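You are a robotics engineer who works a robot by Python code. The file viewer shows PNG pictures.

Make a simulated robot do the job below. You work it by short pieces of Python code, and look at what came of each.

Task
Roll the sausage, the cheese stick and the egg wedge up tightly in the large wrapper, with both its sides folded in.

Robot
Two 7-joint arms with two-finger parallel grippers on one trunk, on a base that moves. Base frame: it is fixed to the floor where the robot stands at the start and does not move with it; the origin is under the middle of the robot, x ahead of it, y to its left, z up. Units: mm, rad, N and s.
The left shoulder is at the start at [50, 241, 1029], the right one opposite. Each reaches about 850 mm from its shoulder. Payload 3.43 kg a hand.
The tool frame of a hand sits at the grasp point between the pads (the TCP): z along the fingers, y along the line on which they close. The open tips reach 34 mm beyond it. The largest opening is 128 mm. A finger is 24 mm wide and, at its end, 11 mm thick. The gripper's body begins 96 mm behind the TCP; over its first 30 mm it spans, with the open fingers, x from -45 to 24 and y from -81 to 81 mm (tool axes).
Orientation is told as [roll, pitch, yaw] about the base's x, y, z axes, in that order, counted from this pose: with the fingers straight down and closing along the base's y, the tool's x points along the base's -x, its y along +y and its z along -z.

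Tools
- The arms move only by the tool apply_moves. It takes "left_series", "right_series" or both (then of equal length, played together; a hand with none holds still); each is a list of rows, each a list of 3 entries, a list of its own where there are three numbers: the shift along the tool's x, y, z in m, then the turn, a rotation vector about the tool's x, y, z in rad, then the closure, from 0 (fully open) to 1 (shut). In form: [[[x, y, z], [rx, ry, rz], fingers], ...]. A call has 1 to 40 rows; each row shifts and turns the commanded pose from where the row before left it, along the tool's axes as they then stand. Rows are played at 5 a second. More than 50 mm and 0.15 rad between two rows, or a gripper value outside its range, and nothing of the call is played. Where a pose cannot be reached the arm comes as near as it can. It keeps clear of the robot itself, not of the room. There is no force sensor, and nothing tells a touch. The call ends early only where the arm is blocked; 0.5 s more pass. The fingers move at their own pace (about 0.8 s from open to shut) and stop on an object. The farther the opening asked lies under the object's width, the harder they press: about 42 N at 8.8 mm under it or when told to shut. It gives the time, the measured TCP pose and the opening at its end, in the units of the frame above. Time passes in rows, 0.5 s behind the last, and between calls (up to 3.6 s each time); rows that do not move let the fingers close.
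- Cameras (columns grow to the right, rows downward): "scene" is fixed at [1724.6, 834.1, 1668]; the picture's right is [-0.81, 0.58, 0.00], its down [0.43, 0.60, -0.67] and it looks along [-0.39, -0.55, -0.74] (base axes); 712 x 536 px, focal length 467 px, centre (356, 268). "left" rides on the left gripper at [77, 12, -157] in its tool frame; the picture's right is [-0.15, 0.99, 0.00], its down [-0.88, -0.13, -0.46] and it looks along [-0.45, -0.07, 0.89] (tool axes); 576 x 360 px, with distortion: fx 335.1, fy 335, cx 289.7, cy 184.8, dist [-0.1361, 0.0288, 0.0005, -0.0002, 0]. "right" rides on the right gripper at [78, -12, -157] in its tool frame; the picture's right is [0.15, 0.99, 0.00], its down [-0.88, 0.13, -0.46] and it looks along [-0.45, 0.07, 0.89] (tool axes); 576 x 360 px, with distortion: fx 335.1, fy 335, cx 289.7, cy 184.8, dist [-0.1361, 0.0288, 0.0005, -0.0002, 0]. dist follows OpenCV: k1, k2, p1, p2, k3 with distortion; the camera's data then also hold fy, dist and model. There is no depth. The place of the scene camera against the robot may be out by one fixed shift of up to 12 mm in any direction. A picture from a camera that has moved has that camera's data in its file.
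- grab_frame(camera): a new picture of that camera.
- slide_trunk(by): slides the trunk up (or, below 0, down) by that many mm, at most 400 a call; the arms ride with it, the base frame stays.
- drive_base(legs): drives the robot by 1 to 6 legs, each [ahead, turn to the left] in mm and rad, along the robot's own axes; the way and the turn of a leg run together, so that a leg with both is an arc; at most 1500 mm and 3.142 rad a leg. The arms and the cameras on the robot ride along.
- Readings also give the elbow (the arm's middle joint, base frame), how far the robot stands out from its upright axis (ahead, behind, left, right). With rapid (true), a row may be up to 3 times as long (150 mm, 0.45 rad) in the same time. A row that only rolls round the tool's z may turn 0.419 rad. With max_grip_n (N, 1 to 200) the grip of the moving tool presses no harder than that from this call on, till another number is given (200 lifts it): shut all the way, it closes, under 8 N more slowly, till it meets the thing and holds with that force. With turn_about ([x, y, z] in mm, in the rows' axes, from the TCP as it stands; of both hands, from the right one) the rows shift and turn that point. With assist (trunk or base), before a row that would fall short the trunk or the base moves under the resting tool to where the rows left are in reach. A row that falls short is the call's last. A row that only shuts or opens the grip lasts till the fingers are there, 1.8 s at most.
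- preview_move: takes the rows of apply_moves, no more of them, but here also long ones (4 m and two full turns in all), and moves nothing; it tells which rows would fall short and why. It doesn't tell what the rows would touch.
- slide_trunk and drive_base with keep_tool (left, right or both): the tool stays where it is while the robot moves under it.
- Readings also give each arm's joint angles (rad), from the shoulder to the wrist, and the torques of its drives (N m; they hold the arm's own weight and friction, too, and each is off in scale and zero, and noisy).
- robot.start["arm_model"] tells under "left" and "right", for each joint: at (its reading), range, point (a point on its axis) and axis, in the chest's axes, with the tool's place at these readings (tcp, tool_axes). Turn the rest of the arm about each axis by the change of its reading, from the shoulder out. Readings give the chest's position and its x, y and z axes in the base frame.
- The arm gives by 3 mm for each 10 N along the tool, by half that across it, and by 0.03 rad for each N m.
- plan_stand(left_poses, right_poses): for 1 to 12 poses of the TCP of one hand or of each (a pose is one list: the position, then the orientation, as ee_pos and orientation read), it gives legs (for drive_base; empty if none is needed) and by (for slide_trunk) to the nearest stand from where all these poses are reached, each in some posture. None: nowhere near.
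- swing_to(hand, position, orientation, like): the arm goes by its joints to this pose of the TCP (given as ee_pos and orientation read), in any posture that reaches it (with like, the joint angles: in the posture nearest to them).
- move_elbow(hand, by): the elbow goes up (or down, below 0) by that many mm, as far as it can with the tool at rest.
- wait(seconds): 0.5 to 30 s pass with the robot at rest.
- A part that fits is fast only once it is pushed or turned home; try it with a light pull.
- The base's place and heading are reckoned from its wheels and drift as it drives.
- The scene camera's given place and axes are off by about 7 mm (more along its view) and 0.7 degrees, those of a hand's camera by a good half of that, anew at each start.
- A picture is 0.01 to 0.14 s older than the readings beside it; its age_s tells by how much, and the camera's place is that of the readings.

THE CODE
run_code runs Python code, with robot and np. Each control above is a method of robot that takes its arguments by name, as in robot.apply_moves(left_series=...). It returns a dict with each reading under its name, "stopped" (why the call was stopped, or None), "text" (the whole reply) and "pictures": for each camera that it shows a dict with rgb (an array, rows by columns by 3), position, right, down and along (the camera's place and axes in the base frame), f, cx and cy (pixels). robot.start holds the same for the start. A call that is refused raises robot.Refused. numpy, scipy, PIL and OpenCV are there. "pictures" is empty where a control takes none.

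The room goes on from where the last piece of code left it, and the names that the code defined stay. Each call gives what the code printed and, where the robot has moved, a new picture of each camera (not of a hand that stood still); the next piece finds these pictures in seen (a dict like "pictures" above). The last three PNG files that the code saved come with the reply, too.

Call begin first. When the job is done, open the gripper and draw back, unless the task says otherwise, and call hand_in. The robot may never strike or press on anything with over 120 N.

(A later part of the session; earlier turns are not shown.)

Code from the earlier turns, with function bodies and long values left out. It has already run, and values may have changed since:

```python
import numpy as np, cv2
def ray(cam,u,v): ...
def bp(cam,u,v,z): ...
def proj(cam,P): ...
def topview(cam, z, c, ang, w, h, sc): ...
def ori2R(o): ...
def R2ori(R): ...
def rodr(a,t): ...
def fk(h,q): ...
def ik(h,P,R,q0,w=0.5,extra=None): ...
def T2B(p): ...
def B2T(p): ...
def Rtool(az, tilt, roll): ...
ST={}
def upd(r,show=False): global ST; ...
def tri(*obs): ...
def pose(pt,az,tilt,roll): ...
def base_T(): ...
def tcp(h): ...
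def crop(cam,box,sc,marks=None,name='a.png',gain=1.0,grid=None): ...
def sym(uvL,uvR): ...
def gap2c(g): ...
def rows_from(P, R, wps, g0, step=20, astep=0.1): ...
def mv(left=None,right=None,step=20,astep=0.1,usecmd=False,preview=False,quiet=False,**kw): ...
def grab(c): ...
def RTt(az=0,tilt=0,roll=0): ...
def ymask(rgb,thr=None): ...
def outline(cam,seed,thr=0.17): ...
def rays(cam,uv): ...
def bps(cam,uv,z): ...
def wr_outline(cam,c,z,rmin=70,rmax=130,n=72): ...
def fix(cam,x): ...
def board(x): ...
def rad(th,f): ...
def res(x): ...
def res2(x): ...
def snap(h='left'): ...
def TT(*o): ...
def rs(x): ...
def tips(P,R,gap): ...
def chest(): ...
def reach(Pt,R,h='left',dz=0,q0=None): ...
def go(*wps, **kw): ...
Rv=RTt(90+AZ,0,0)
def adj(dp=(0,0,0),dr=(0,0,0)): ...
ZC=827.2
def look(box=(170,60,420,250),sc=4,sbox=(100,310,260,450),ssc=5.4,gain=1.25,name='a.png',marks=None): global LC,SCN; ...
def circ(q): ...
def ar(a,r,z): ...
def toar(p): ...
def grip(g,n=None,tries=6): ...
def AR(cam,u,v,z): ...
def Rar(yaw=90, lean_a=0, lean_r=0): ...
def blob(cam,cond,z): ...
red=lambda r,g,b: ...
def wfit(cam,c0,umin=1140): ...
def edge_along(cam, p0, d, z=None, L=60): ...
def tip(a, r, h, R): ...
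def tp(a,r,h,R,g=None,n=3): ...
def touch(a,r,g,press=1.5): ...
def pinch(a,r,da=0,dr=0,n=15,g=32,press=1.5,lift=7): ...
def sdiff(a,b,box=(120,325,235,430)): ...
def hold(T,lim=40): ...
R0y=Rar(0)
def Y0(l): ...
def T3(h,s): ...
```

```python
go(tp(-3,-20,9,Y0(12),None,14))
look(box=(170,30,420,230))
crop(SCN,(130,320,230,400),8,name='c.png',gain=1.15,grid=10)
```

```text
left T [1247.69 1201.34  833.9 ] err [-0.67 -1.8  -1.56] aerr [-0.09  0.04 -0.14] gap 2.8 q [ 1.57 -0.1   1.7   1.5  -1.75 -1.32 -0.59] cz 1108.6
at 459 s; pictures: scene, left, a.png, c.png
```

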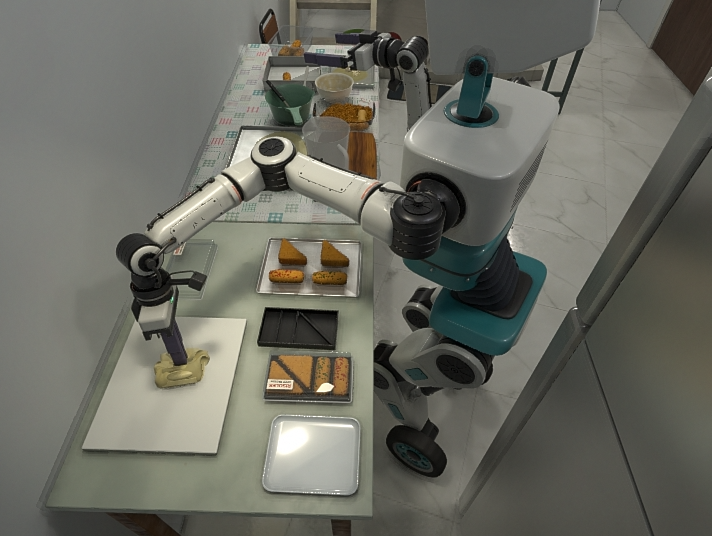

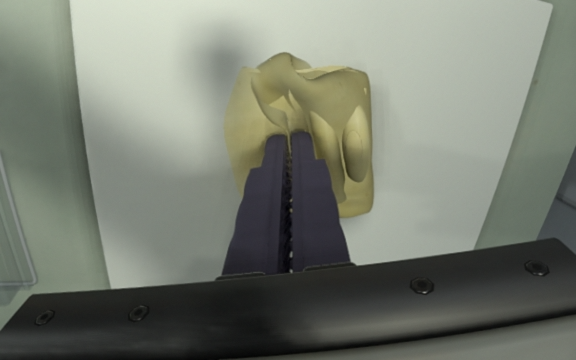

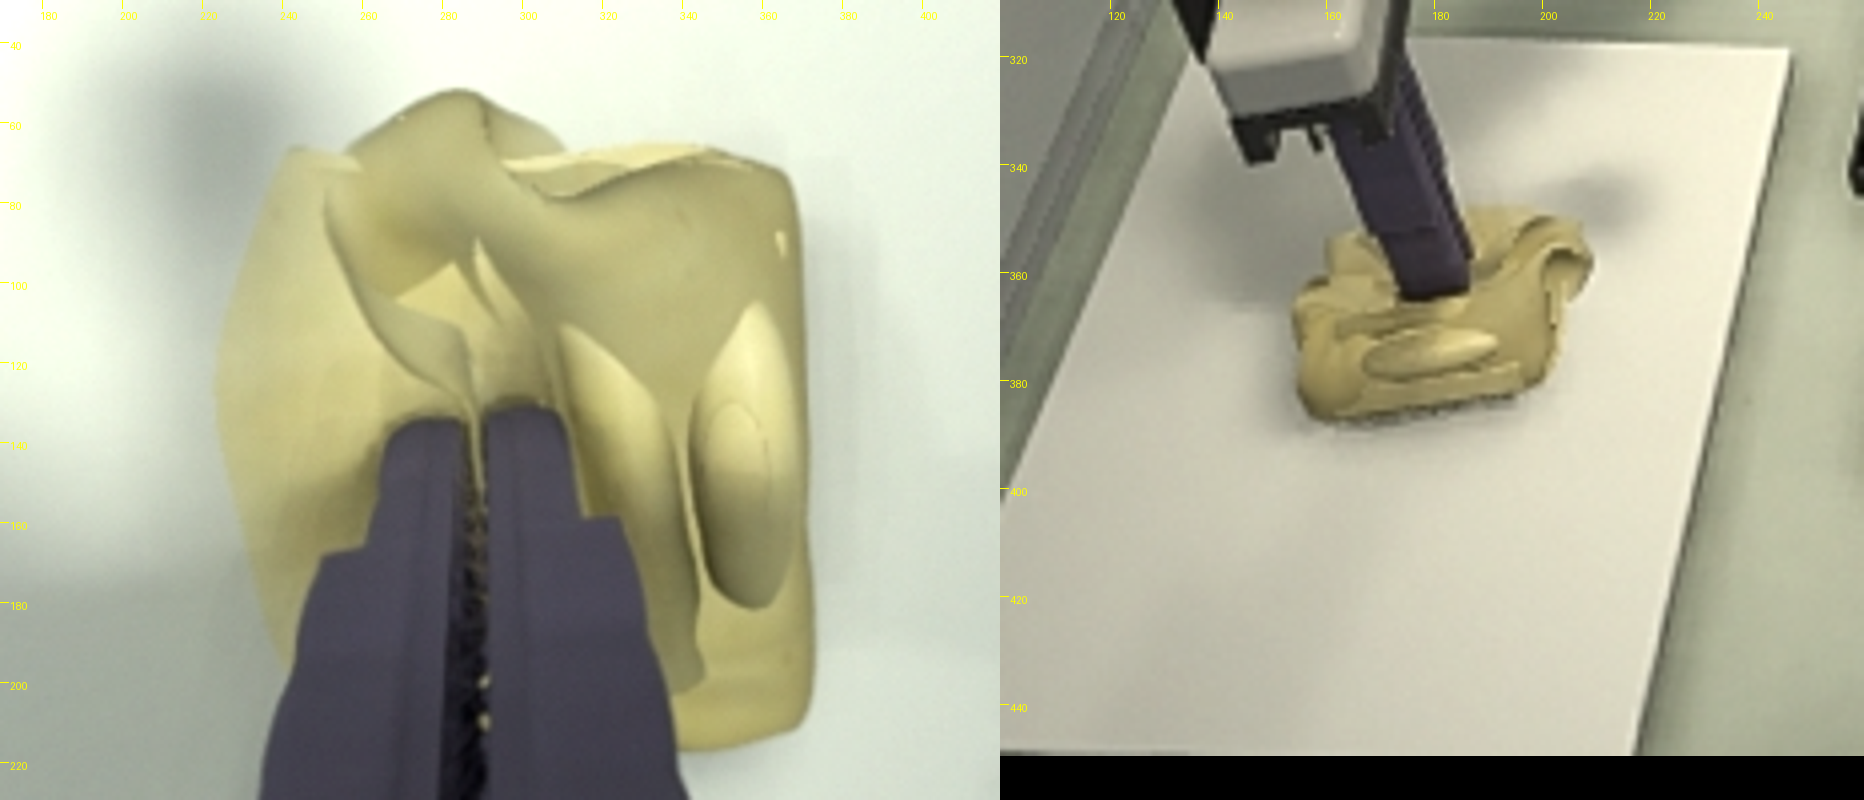

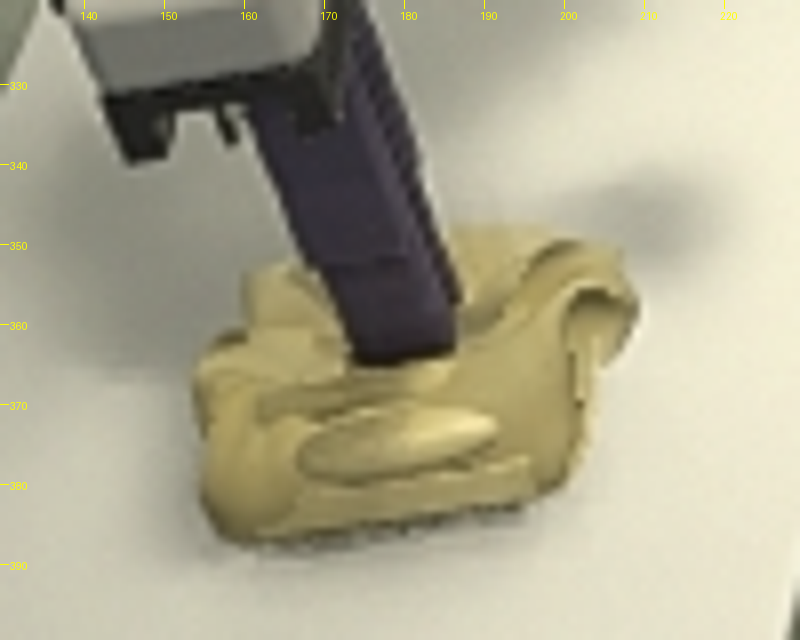

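```python
go(tp(-3,-22,9,Y0(12),7,3),tp(-3,-25,9,Y0(10),13,4),tp(-3,-29,9,Y0(8),20,4),max_grip_n=200,quiet=True)
print(ST['left_finger_gap'])
look(box=(170,30,420,230),name='b.png')
go(tp(-3,-33,22,Y0(8),20,4),tp(-3,-35,60,Y0(5),20,5))
look(box=(170,30,420,230))
```

```text
22.6
left T [1249.71 1191.07  887.  ] err [-0.92 -1.42 -0.07] aerr [ 0.33  0.01 -0.25] gap 20.0 q [ 1.68 -0.07  1.67  1.52 -1.76 -1.43 -0.65] cz 1112.7
at 465 s; pictures: scene, left, b.png, a.png
```

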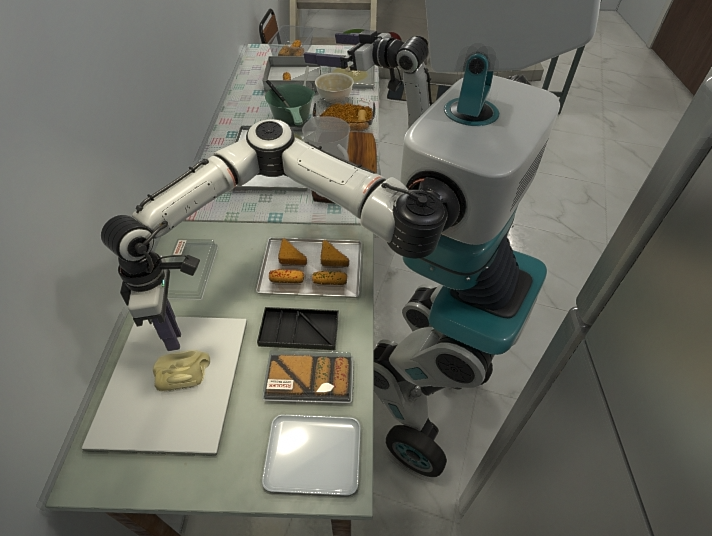

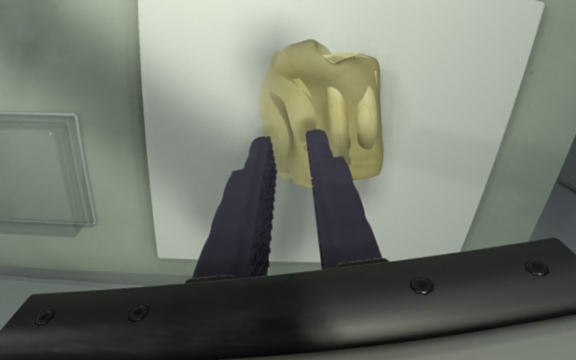

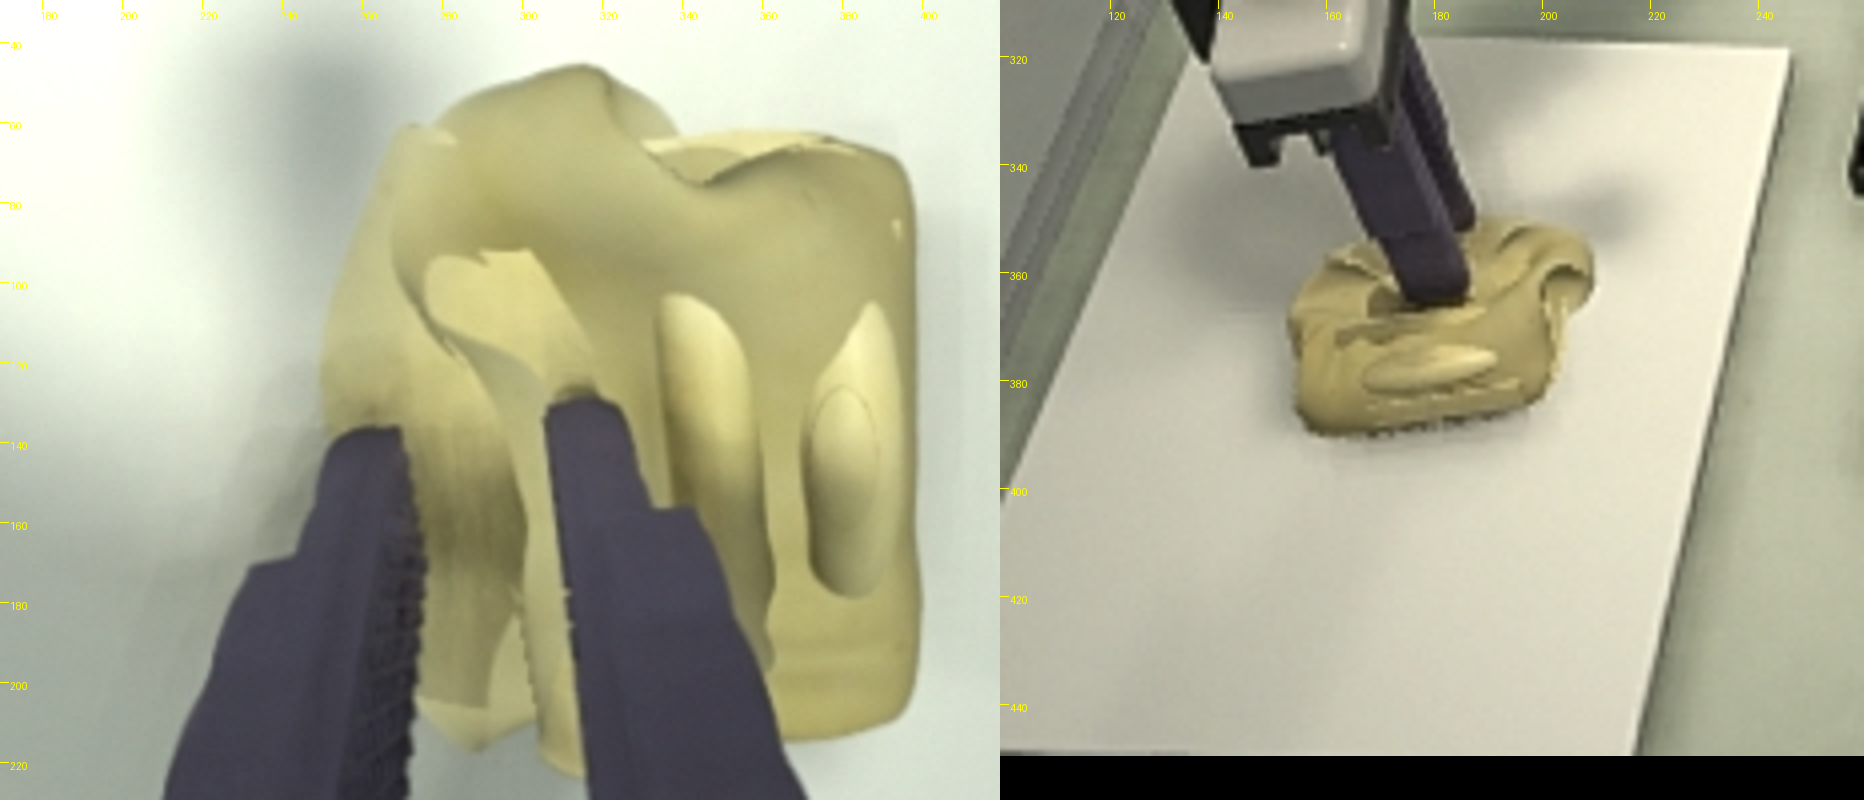

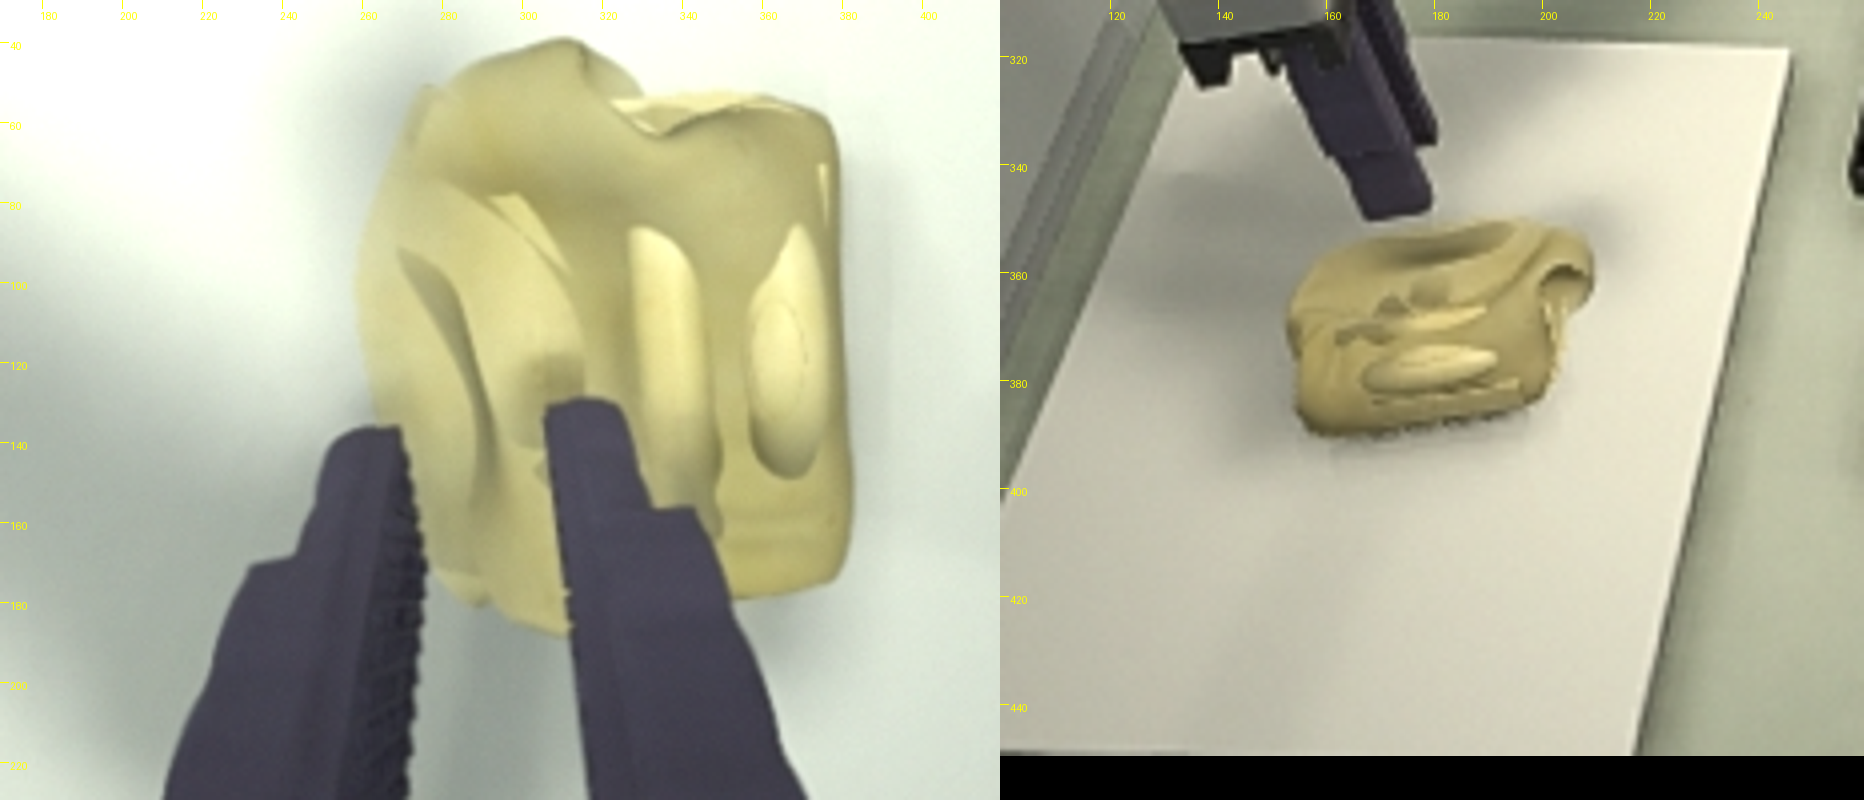

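```python
def view(a,r,h,R,g=110,dist=75,name='a.png',sc=4,half=(130,100),gain=1.15):
    # put the point (a,r,h) near the picture centre; fingertips 'dist' short of it along the tool z
    P=ar(a,r,793.2+h);z=B2T(R[:,2]);x=B2T(R[:,0])
    T=P-z*(dist+34)+x*(0.35*dist)
    go((T,R,g,3),quiet=True,step=30)
    c=snap();u,v=proj(c,[T2B(P)])[0];u=int(u);v=int(v)
    box=(max(0,u-half[0]),max(0,v-half[1]),min(576,u+half[0]),min(360,v+half[1]))
    crop(c,box,sc,name=name,gain=gain,grid=20);return c
go(tp(-3,-30,80,Y0(0),110,4),quiet=True)
V1=view(-3,-10,10,Y0(0),dist=55,name='a.png')
V2=view(-3,-10,10,Rar(0,35,0),dist=70,name='b.png')
print(B2T(tcp('left')[0]),ST['left_elbow'] if 'left_elbow' in ST else ST.keys())
```

```text
[1165.79 1201.59  873.8 ] [1359.6, 151.0, 1258.5]
at 470 s; pictures: scene, left, a.png, b.png
```

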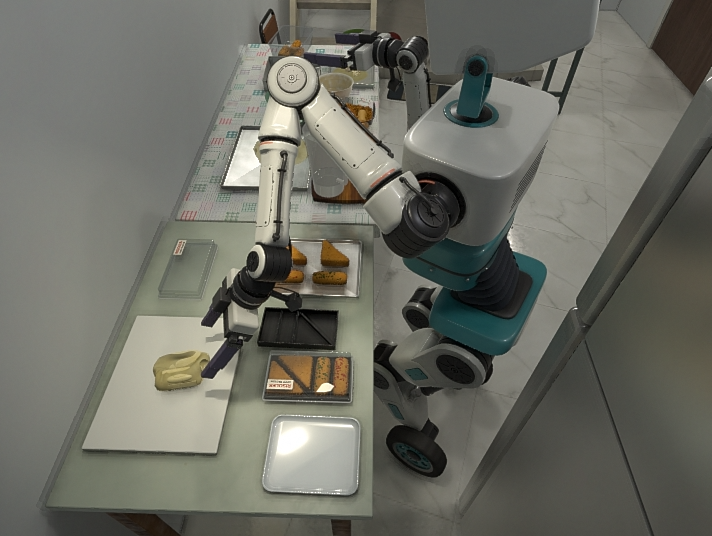

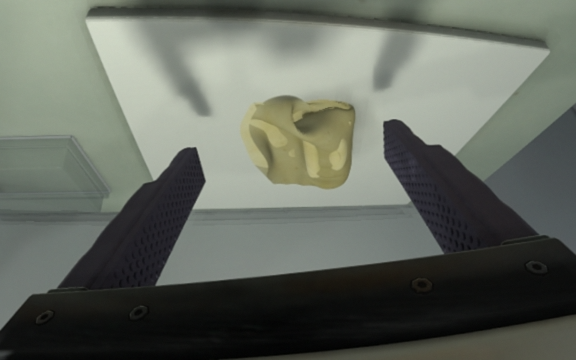

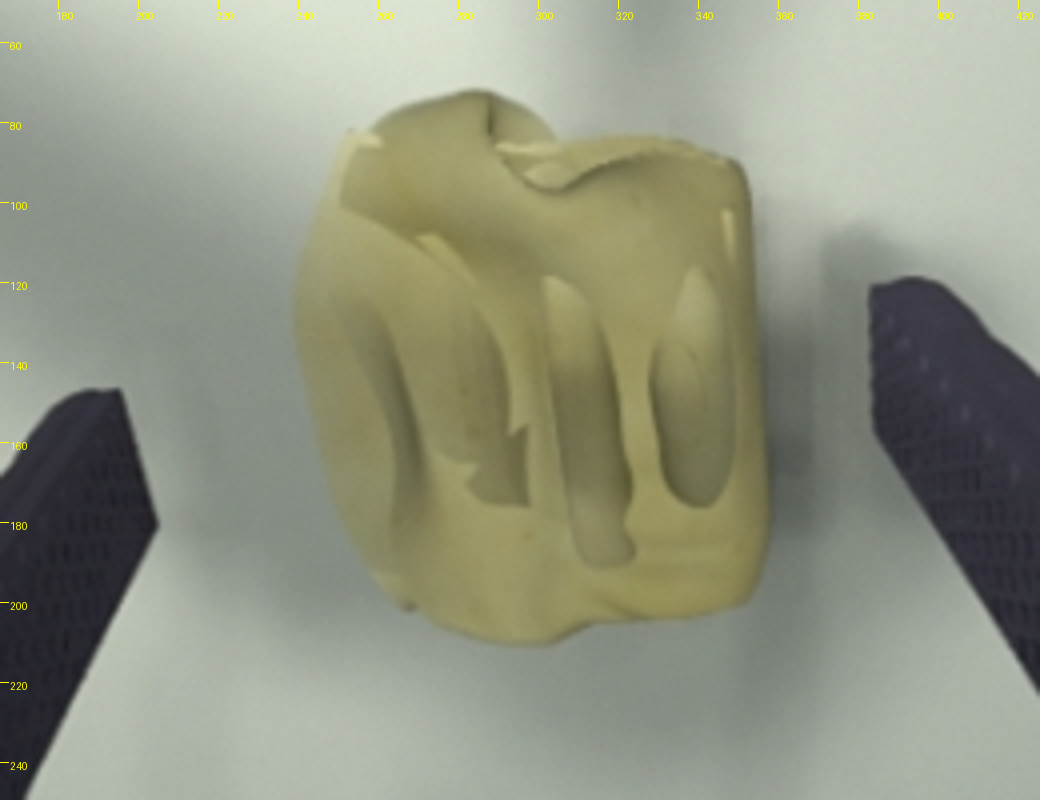

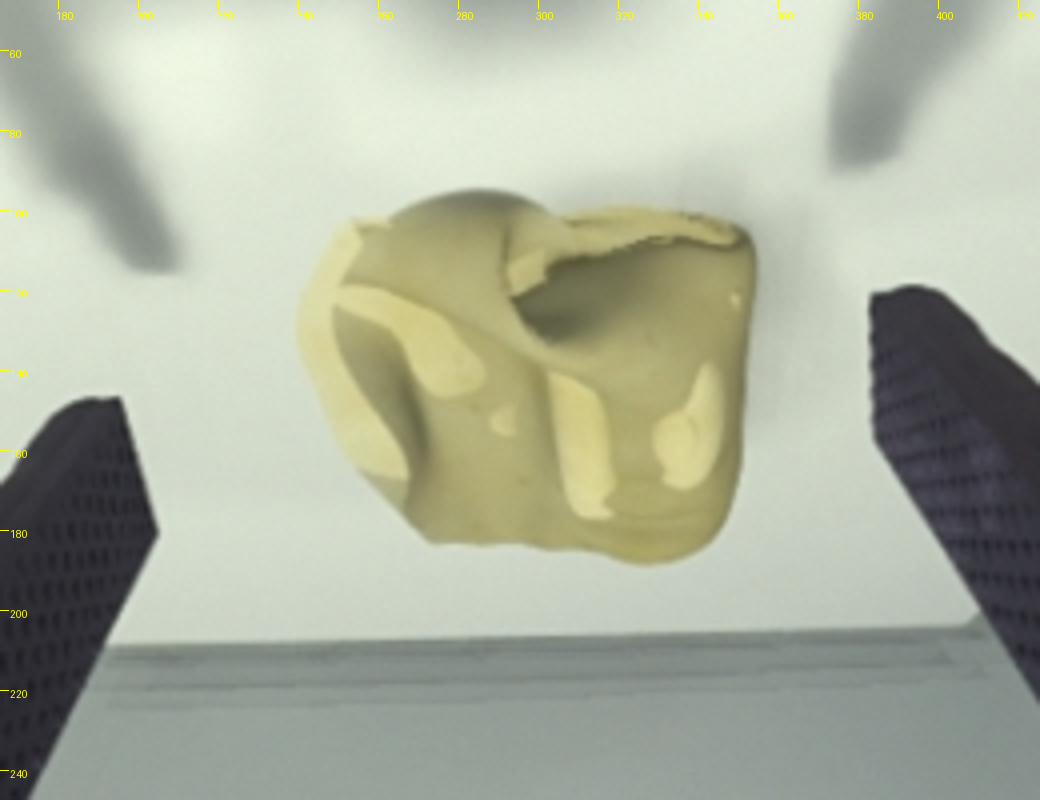

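```python
go(tp(-20,-20,90,Rar(0,15,0),110,3),quiet=True)
go(tp(-3,-30,90,Rar(90,0,0),110,3),quiet=True,astep=0.14)
V3=view(-3,-10,10,Rar(90,0,0),dist=55,name='a.png')
V4=view(-3,-10,10,Rar(90,0,35),dist=70,name='b.png')
print(B2T(tcp('left')[0]),B2T(ST['left_elbow']))
```

```text
[1260.05 1140.55  874.1 ] [1007.46  904.99 1101.6 ]
at 476 s; pictures: scene, left, a.png, b.png
```

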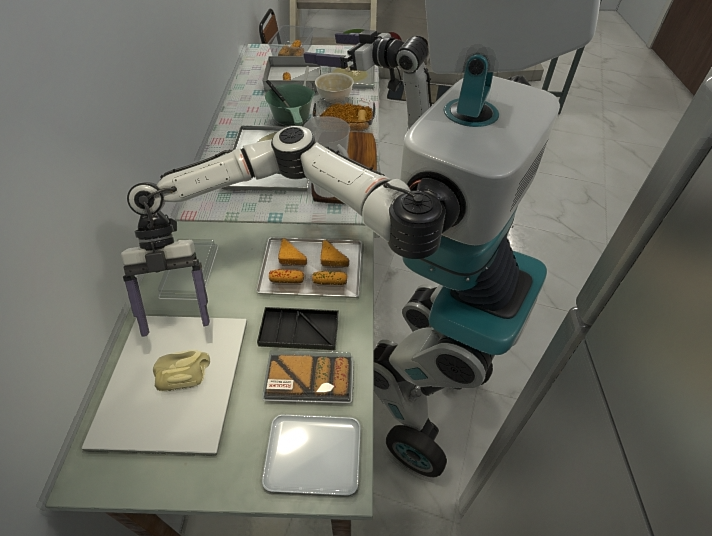

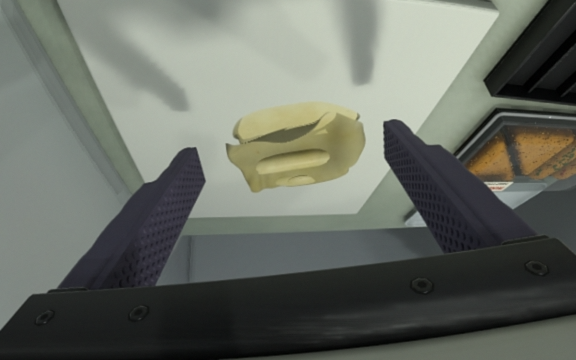

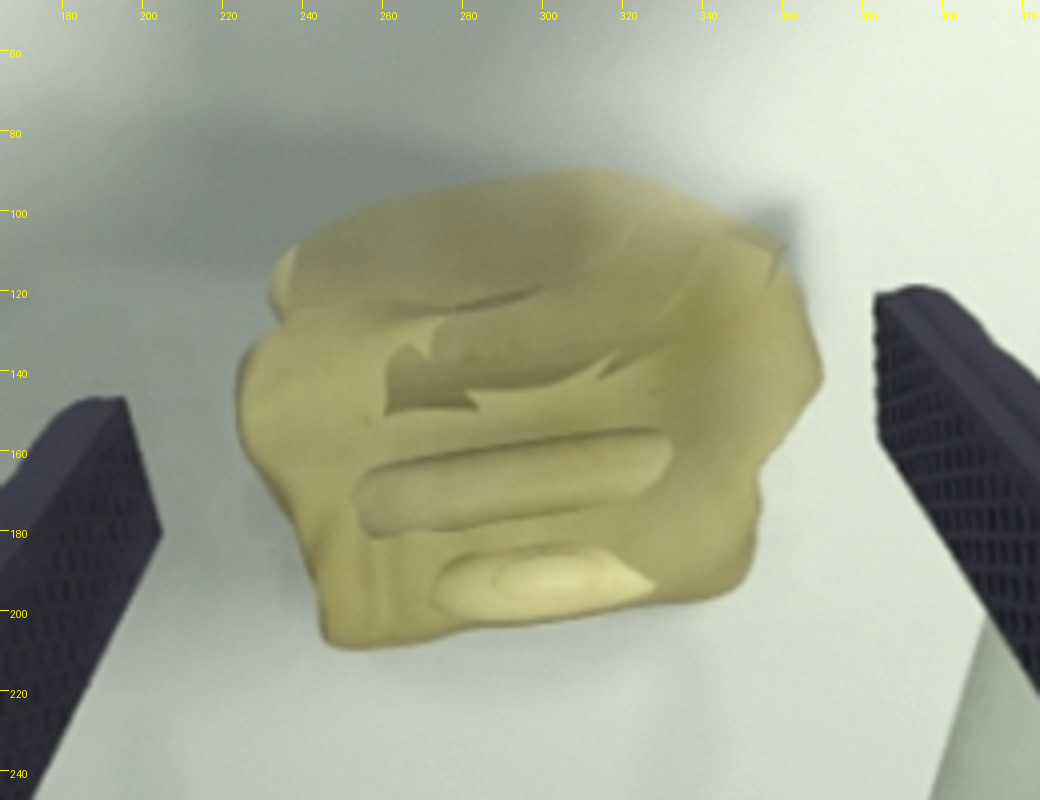

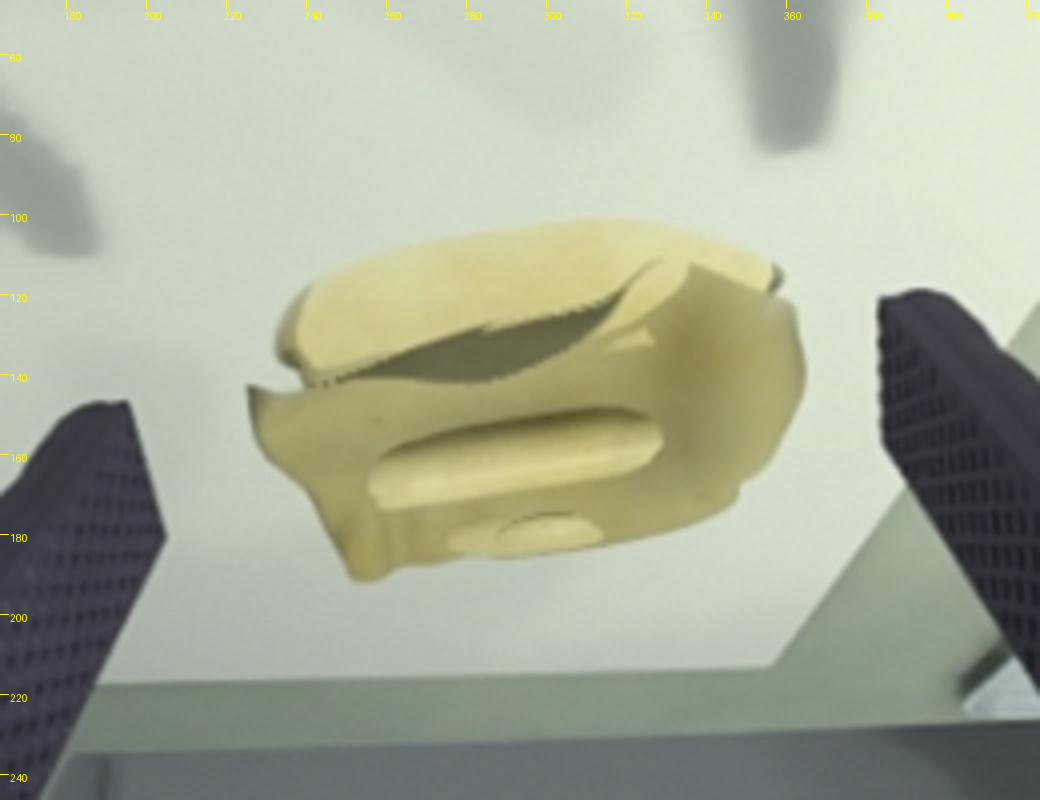

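```python
def TT(*o):
    P,e=tri(*o);p=toar(B2T(P));p[2]-=793.2;return np.round(p,1),e
print('tail edge',TT((V3,280,124),(V4,280,141),(V1,268,163)))
print('saus far',TT((V3,254,172),(V4,258,166),(V1,316,190)))
print('saus near',TT((V3,331,161),(V4,328,155),(V1,306,119)))
print('egg near',TT((V3,327,193),(V1,339,117)),'egg far',TT((V3,273,197),(V1,340,175)))
print('near ear',TT((V3,369,141),(V1,285,73),(V4,364,142)))
print('far ear',TT((V3,224,148),(V1,297,210)))
for n,c,pts in [('V1',V1,[(239,125),(252,83),(265,200),(352,95),(357,150),(352,198),(320,85),(325,204)]),('V3',V3,[(310,90),(238,110),(360,109),(248,208),(300,202),(348,194)])]:
    for p in pts: print(n,p,np.round(AR(c,*p,797)[:2],1),np.round(AR(c,*p,805)[:2],1))
```

```text
tail edge (array([  4.5, -32.7,  16.2]), [0.7, 2.3, 2.7])
saus far (array([30.3,  1.2, 16.4]), [0.9, 0.5, 0.5])
saus near (array([-28.8,   0.6,  15.3]), [0.9, 0.9, 0.8])
egg near (array([-25.1,  25.1,  18.8]), [2.6, 2.6]) egg far (array([17.9, 21. , 22.7]), [1.7, 1.7])
near ear (array([-60.1,  -9.5,  12.1]), [0.8, 1.8, 1.1])
far ear (array([ 52.2, -17.4,   6.4]), [0.1, 0.1])
V1 (239, 125) [-27.6 -50.8] [-29.9 -49.2]
V1 (252, 83) [-57.2 -35. ] [-58.5 -33.9]
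V1 (265, 200) [ 40.1 -43. ] [ 35.7 -41.6]
V1 (352, 95) [-38.1  36. ] [-40.   34.8]
V1 (357, 150) [ 5.9 36.9] [ 2.6 35.7]
V1 (352, 198) [49.  30.2] [44.2 29.2]
V1 (320, 85) [-48.6  13.5] [-50.1  13. ]
V1 (325, 204) [51.5  6.9] [46.6  6.7]
V3 (310, 90) [-19.7 -51.8] [-19.4 -53.5]
V3 (238, 110) [ 35.5 -44.8] [ 34.  -46.7]
V3 (360, 109) [-55.3 -32.7] [-53.9 -35. ]
V3 (248, 208) [45.  40.5] [43.1 35.8]
V3 (300, 202) [-0.2 40.9] [-0.6 36.2]
V3 (348, 194) [-41.4  39. ] [-40.4  34.4]
at 476 s; pictures: none, as the robot has not moved
```

```python
go(tp(3,-20,50,Rv,14,4),quiet=True,max_grip_n=200)
go(tp(3,-20,22,Rv,14,3),tp(3,-25,13,Rv,14,3),tp(3,-31,7,Rv,14,3),tp(3,-33,4.5,Rv,14,2))
zz=tcp('left')[0][2];print(zz-ZC)
go(tp(3,-33,4.5-(zz-ZC-1.5),Rv,14,3))
look(box=(160,40,420,240),sbox=(130,320,230,410),ssc=8)
hold(10)
go(tp(3,-33,50,Rv,14,5),quiet=True)
V4=view(-3,-10,10,Rar(90,0,35),dist=70,name='b.png')
```

```text
left T [1254.44 1196.42  831.3 ] err [-1.02 -2.17 -0.4 ] aerr [ 0.2   0.16 -0.07] gap 13.8 q [ 1.79  0.05  1.95  1.49 -1.84 -1.21  0.9 ] cz 1108.1
4.099999999999909
left T [1254.22 1196.37  830.2 ] err [-1.24 -2.21  1.1 ] aerr [ 0.2   0.16 -0.07] gap 13.8 q [ 1.8   0.06  1.97  1.49 -1.86 -1.19  0.91] cz 1108.0
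0 0 0 0 0 0 0
at 493 s; pictures: scene, a.png, b.png
```

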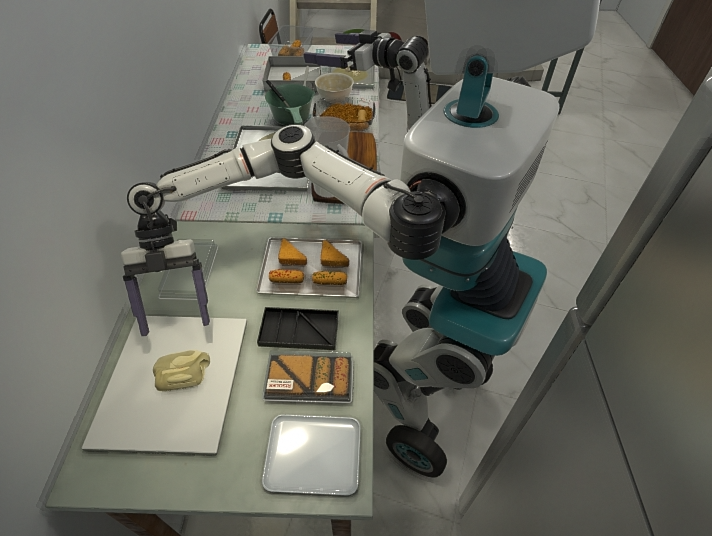

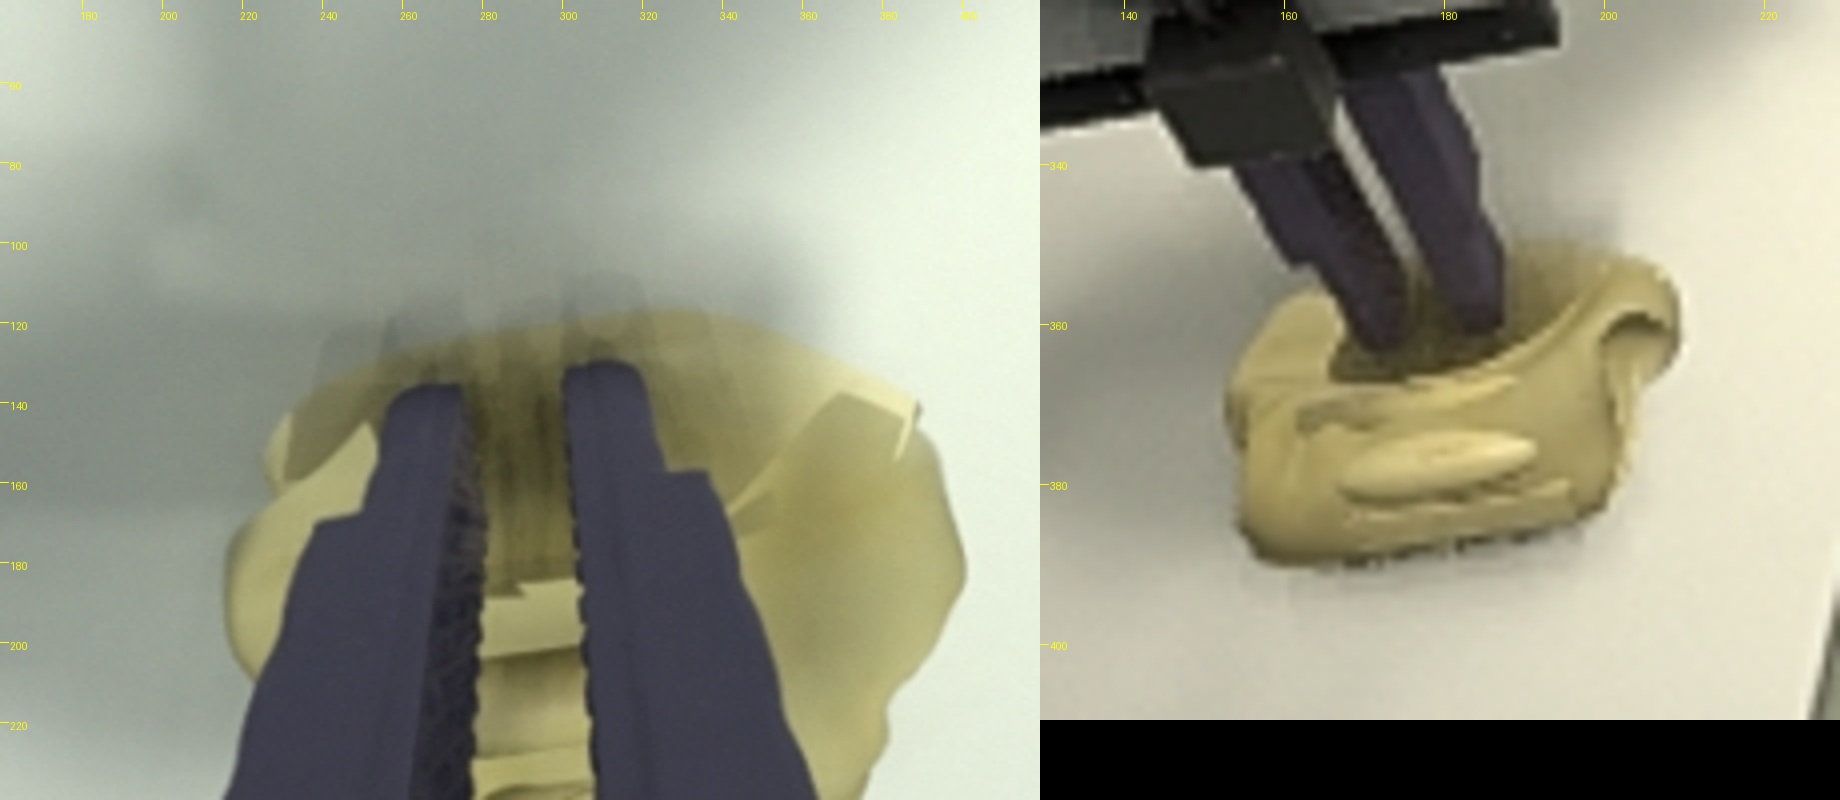

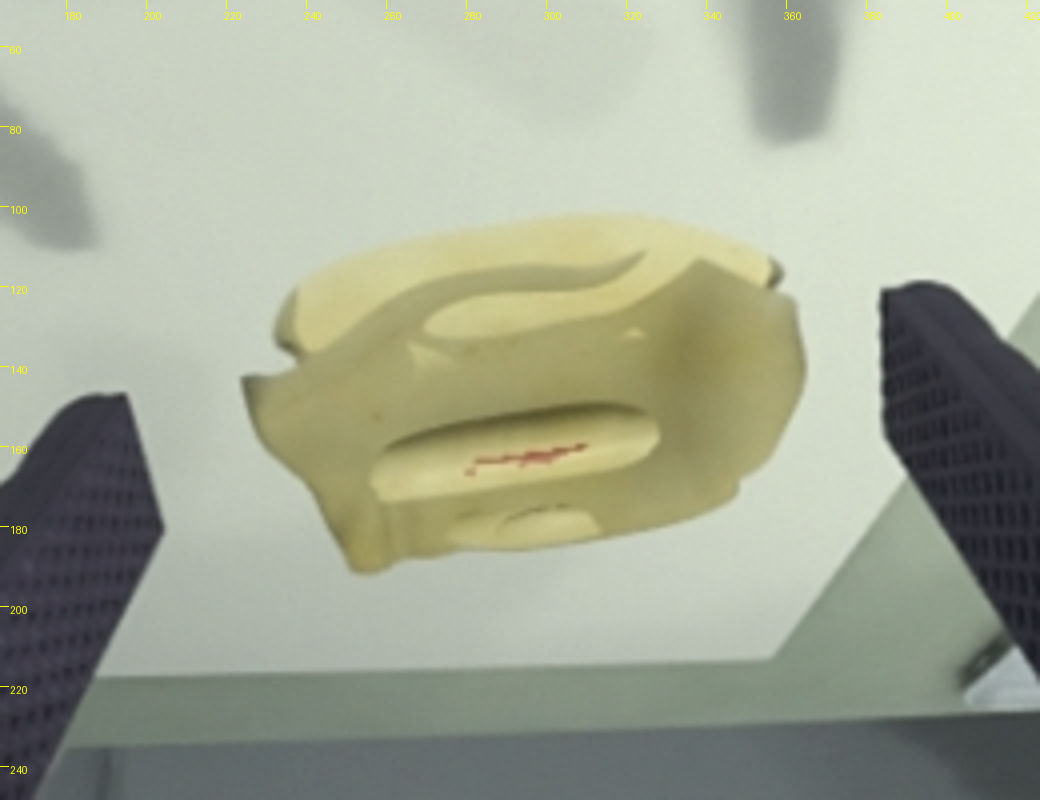

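```python
go(tp(-3,-10,90,Rv,70,3),quiet=True)
go(tp(-2,14,70,R0y,60,3),quiet=True,astep=0.14)
go(tp(-2,15,30,R0y,60,4),quiet=True)
look(box=(170,40,420,240),sbox=(130,320,230,410),ssc=8)
print(toar(B2T(tcp('left')[0])))
for l in (-35,-55,-65): 
    print(l,end=' ');mv(left=[(T2B(tip(-2,35,27,Y0(l))),Y0(l),None)],usecmd=True,preview=True)
```

```text
[ -1.75  13.93 856.6 ]
-35 7 every row is in reach
-55 10 every row is in reach
-65 12 every row is in reach
at 500 s; pictures: scene, left, a.png
```

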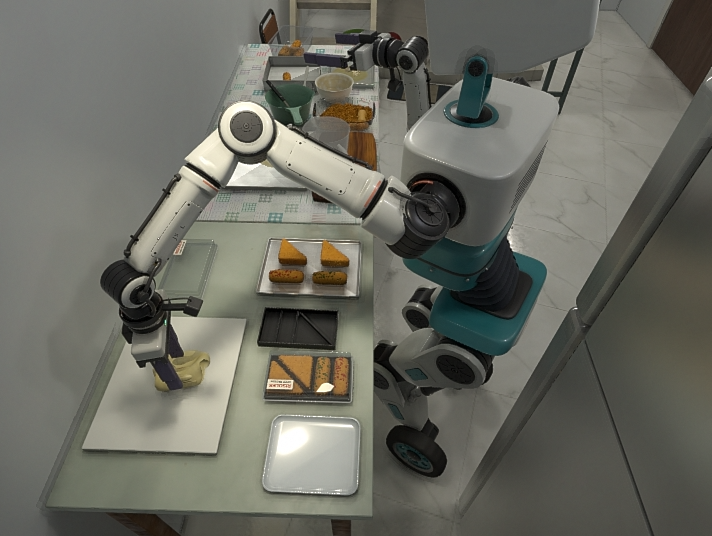

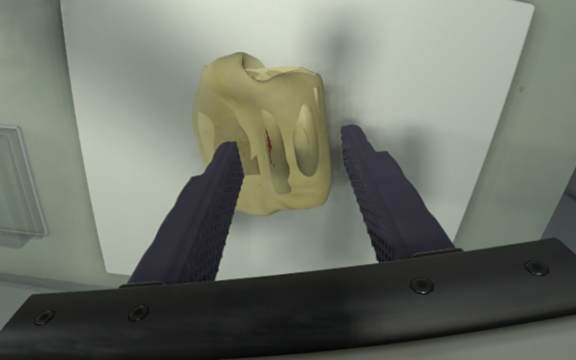

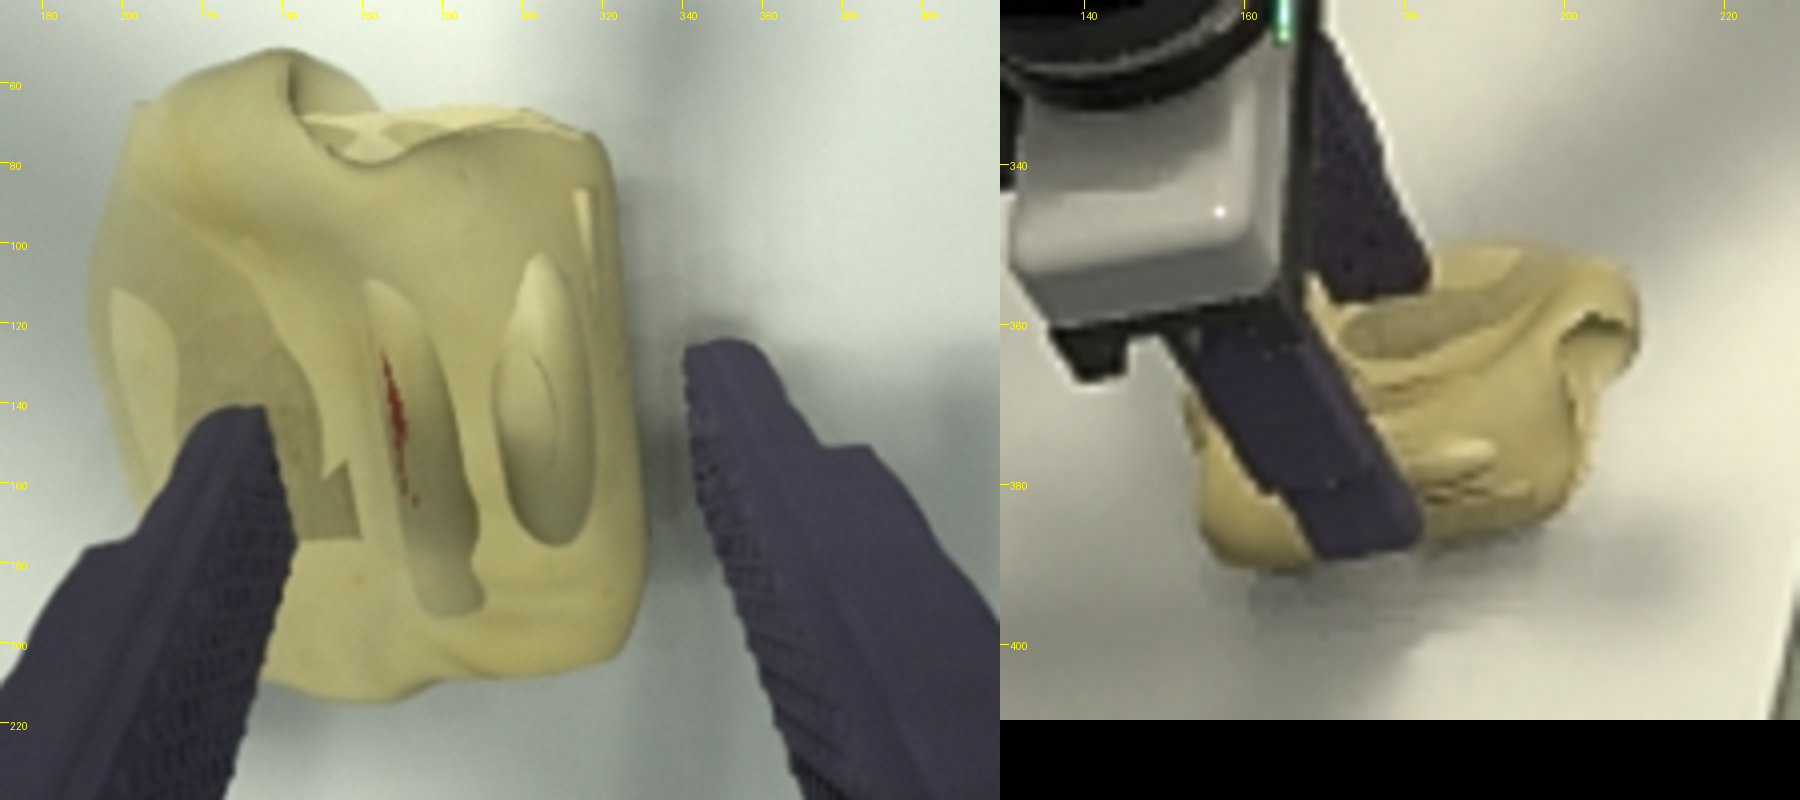

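```python
go(tp(-2,14,12,R0y,60,3),tp(-2,14,6,R0y,60,3),quiet=True)
print(toar(B2T(tcp('left')[0]))-[0,0,ZC])
go(tp(-2,16,6,R0y,50,4),tp(-2,18,6,R0y,40,5),(None,None,40,2),max_grip_n=4)
look(box=(170,40,420,240),sbox=(130,320,230,410),ssc=8)
```

```text
[-2.01 12.59  7.1 ]
left T [1240.05 1246.    833.8 ] err [ 0.08 -1.44  0.6 ] aerr [ 0.06  0.01 -0.03] gap 40.2 q [ 2.01  0.24  2.13  1.52 -2.12 -0.99 -0.69] cz 1108.8
at 510 s; pictures: scene, left, a.png
```

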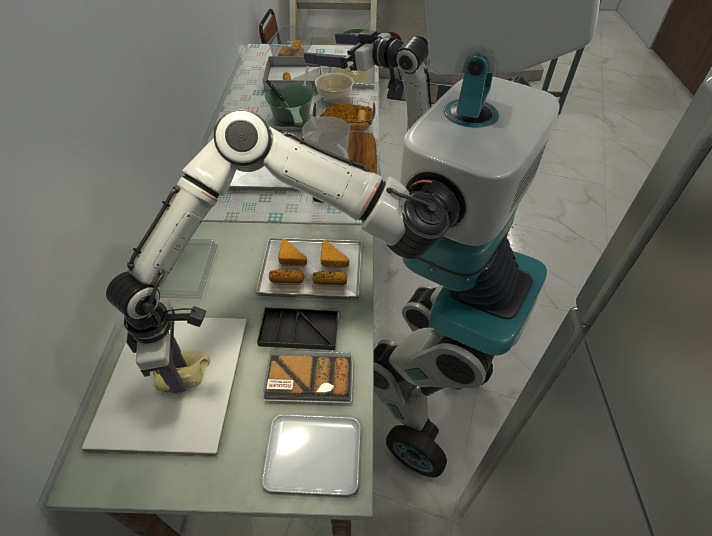

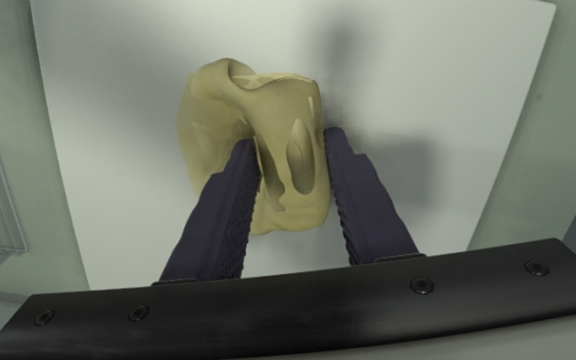

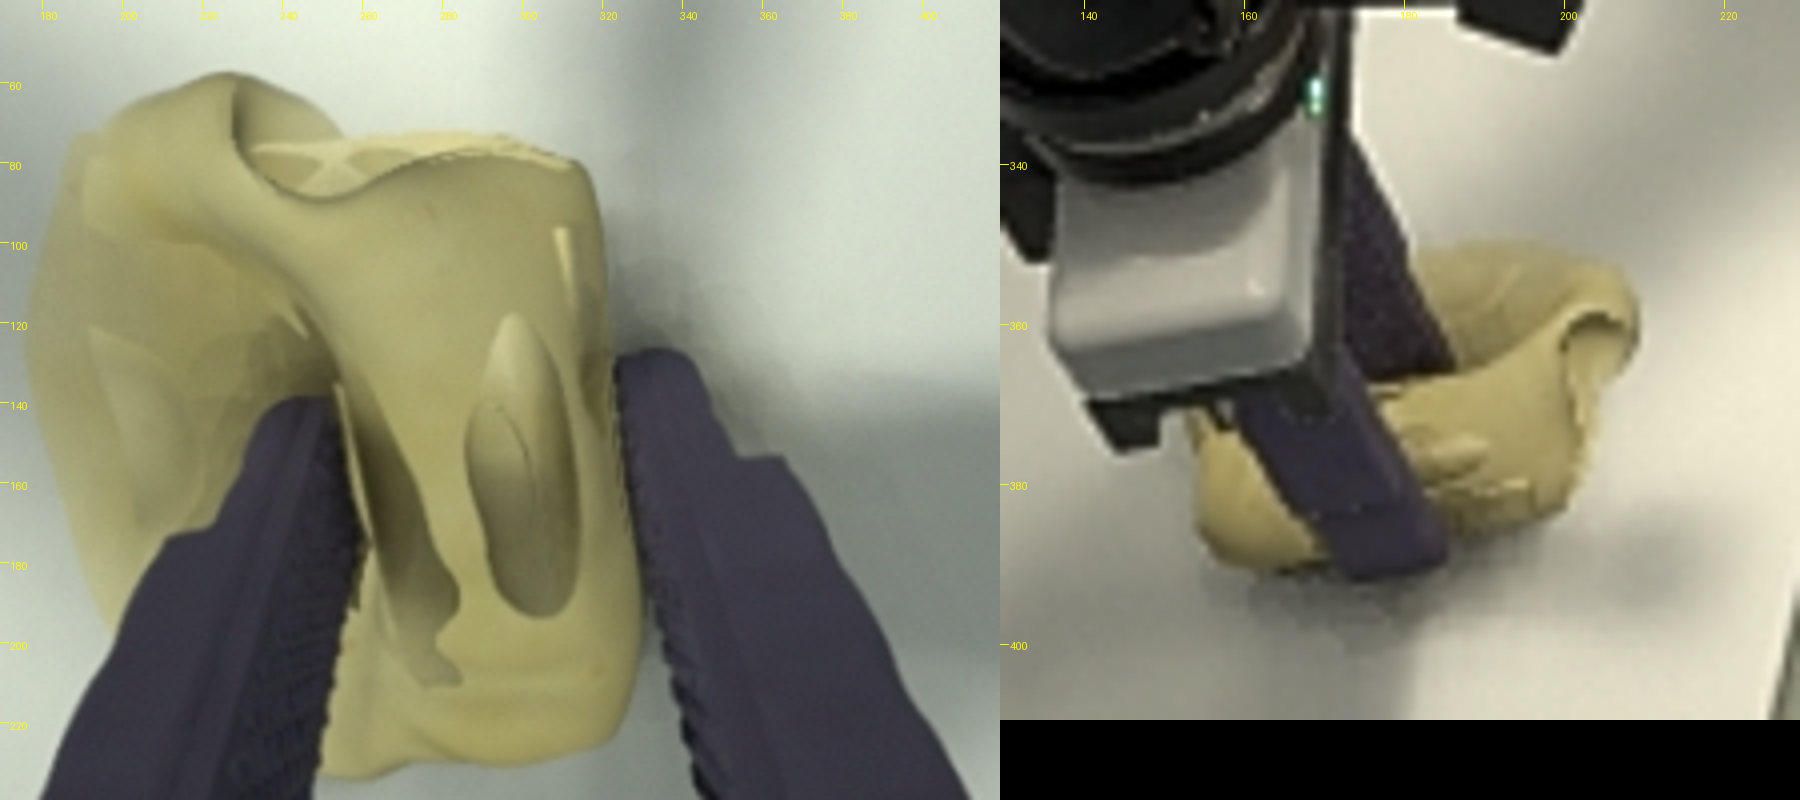

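```python
go(tp(-2,21,6,R0y,30,6),(None,None,30,2),max_grip_n=4)
look(box=(170,40,420,240),sbox=(130,320,230,410),ssc=8)
```

```text
left T [1239.18 1247.97  834.4 ] err [-0.17 -2.4   1.2 ] aerr [ 0.08 -0.1   0.09] gap 30.9 q [ 2.01  0.25  2.13  1.52 -2.12 -0.99 -0.7 ] cz 1108.8
at 513 s; pictures: scene, left, a.png
```

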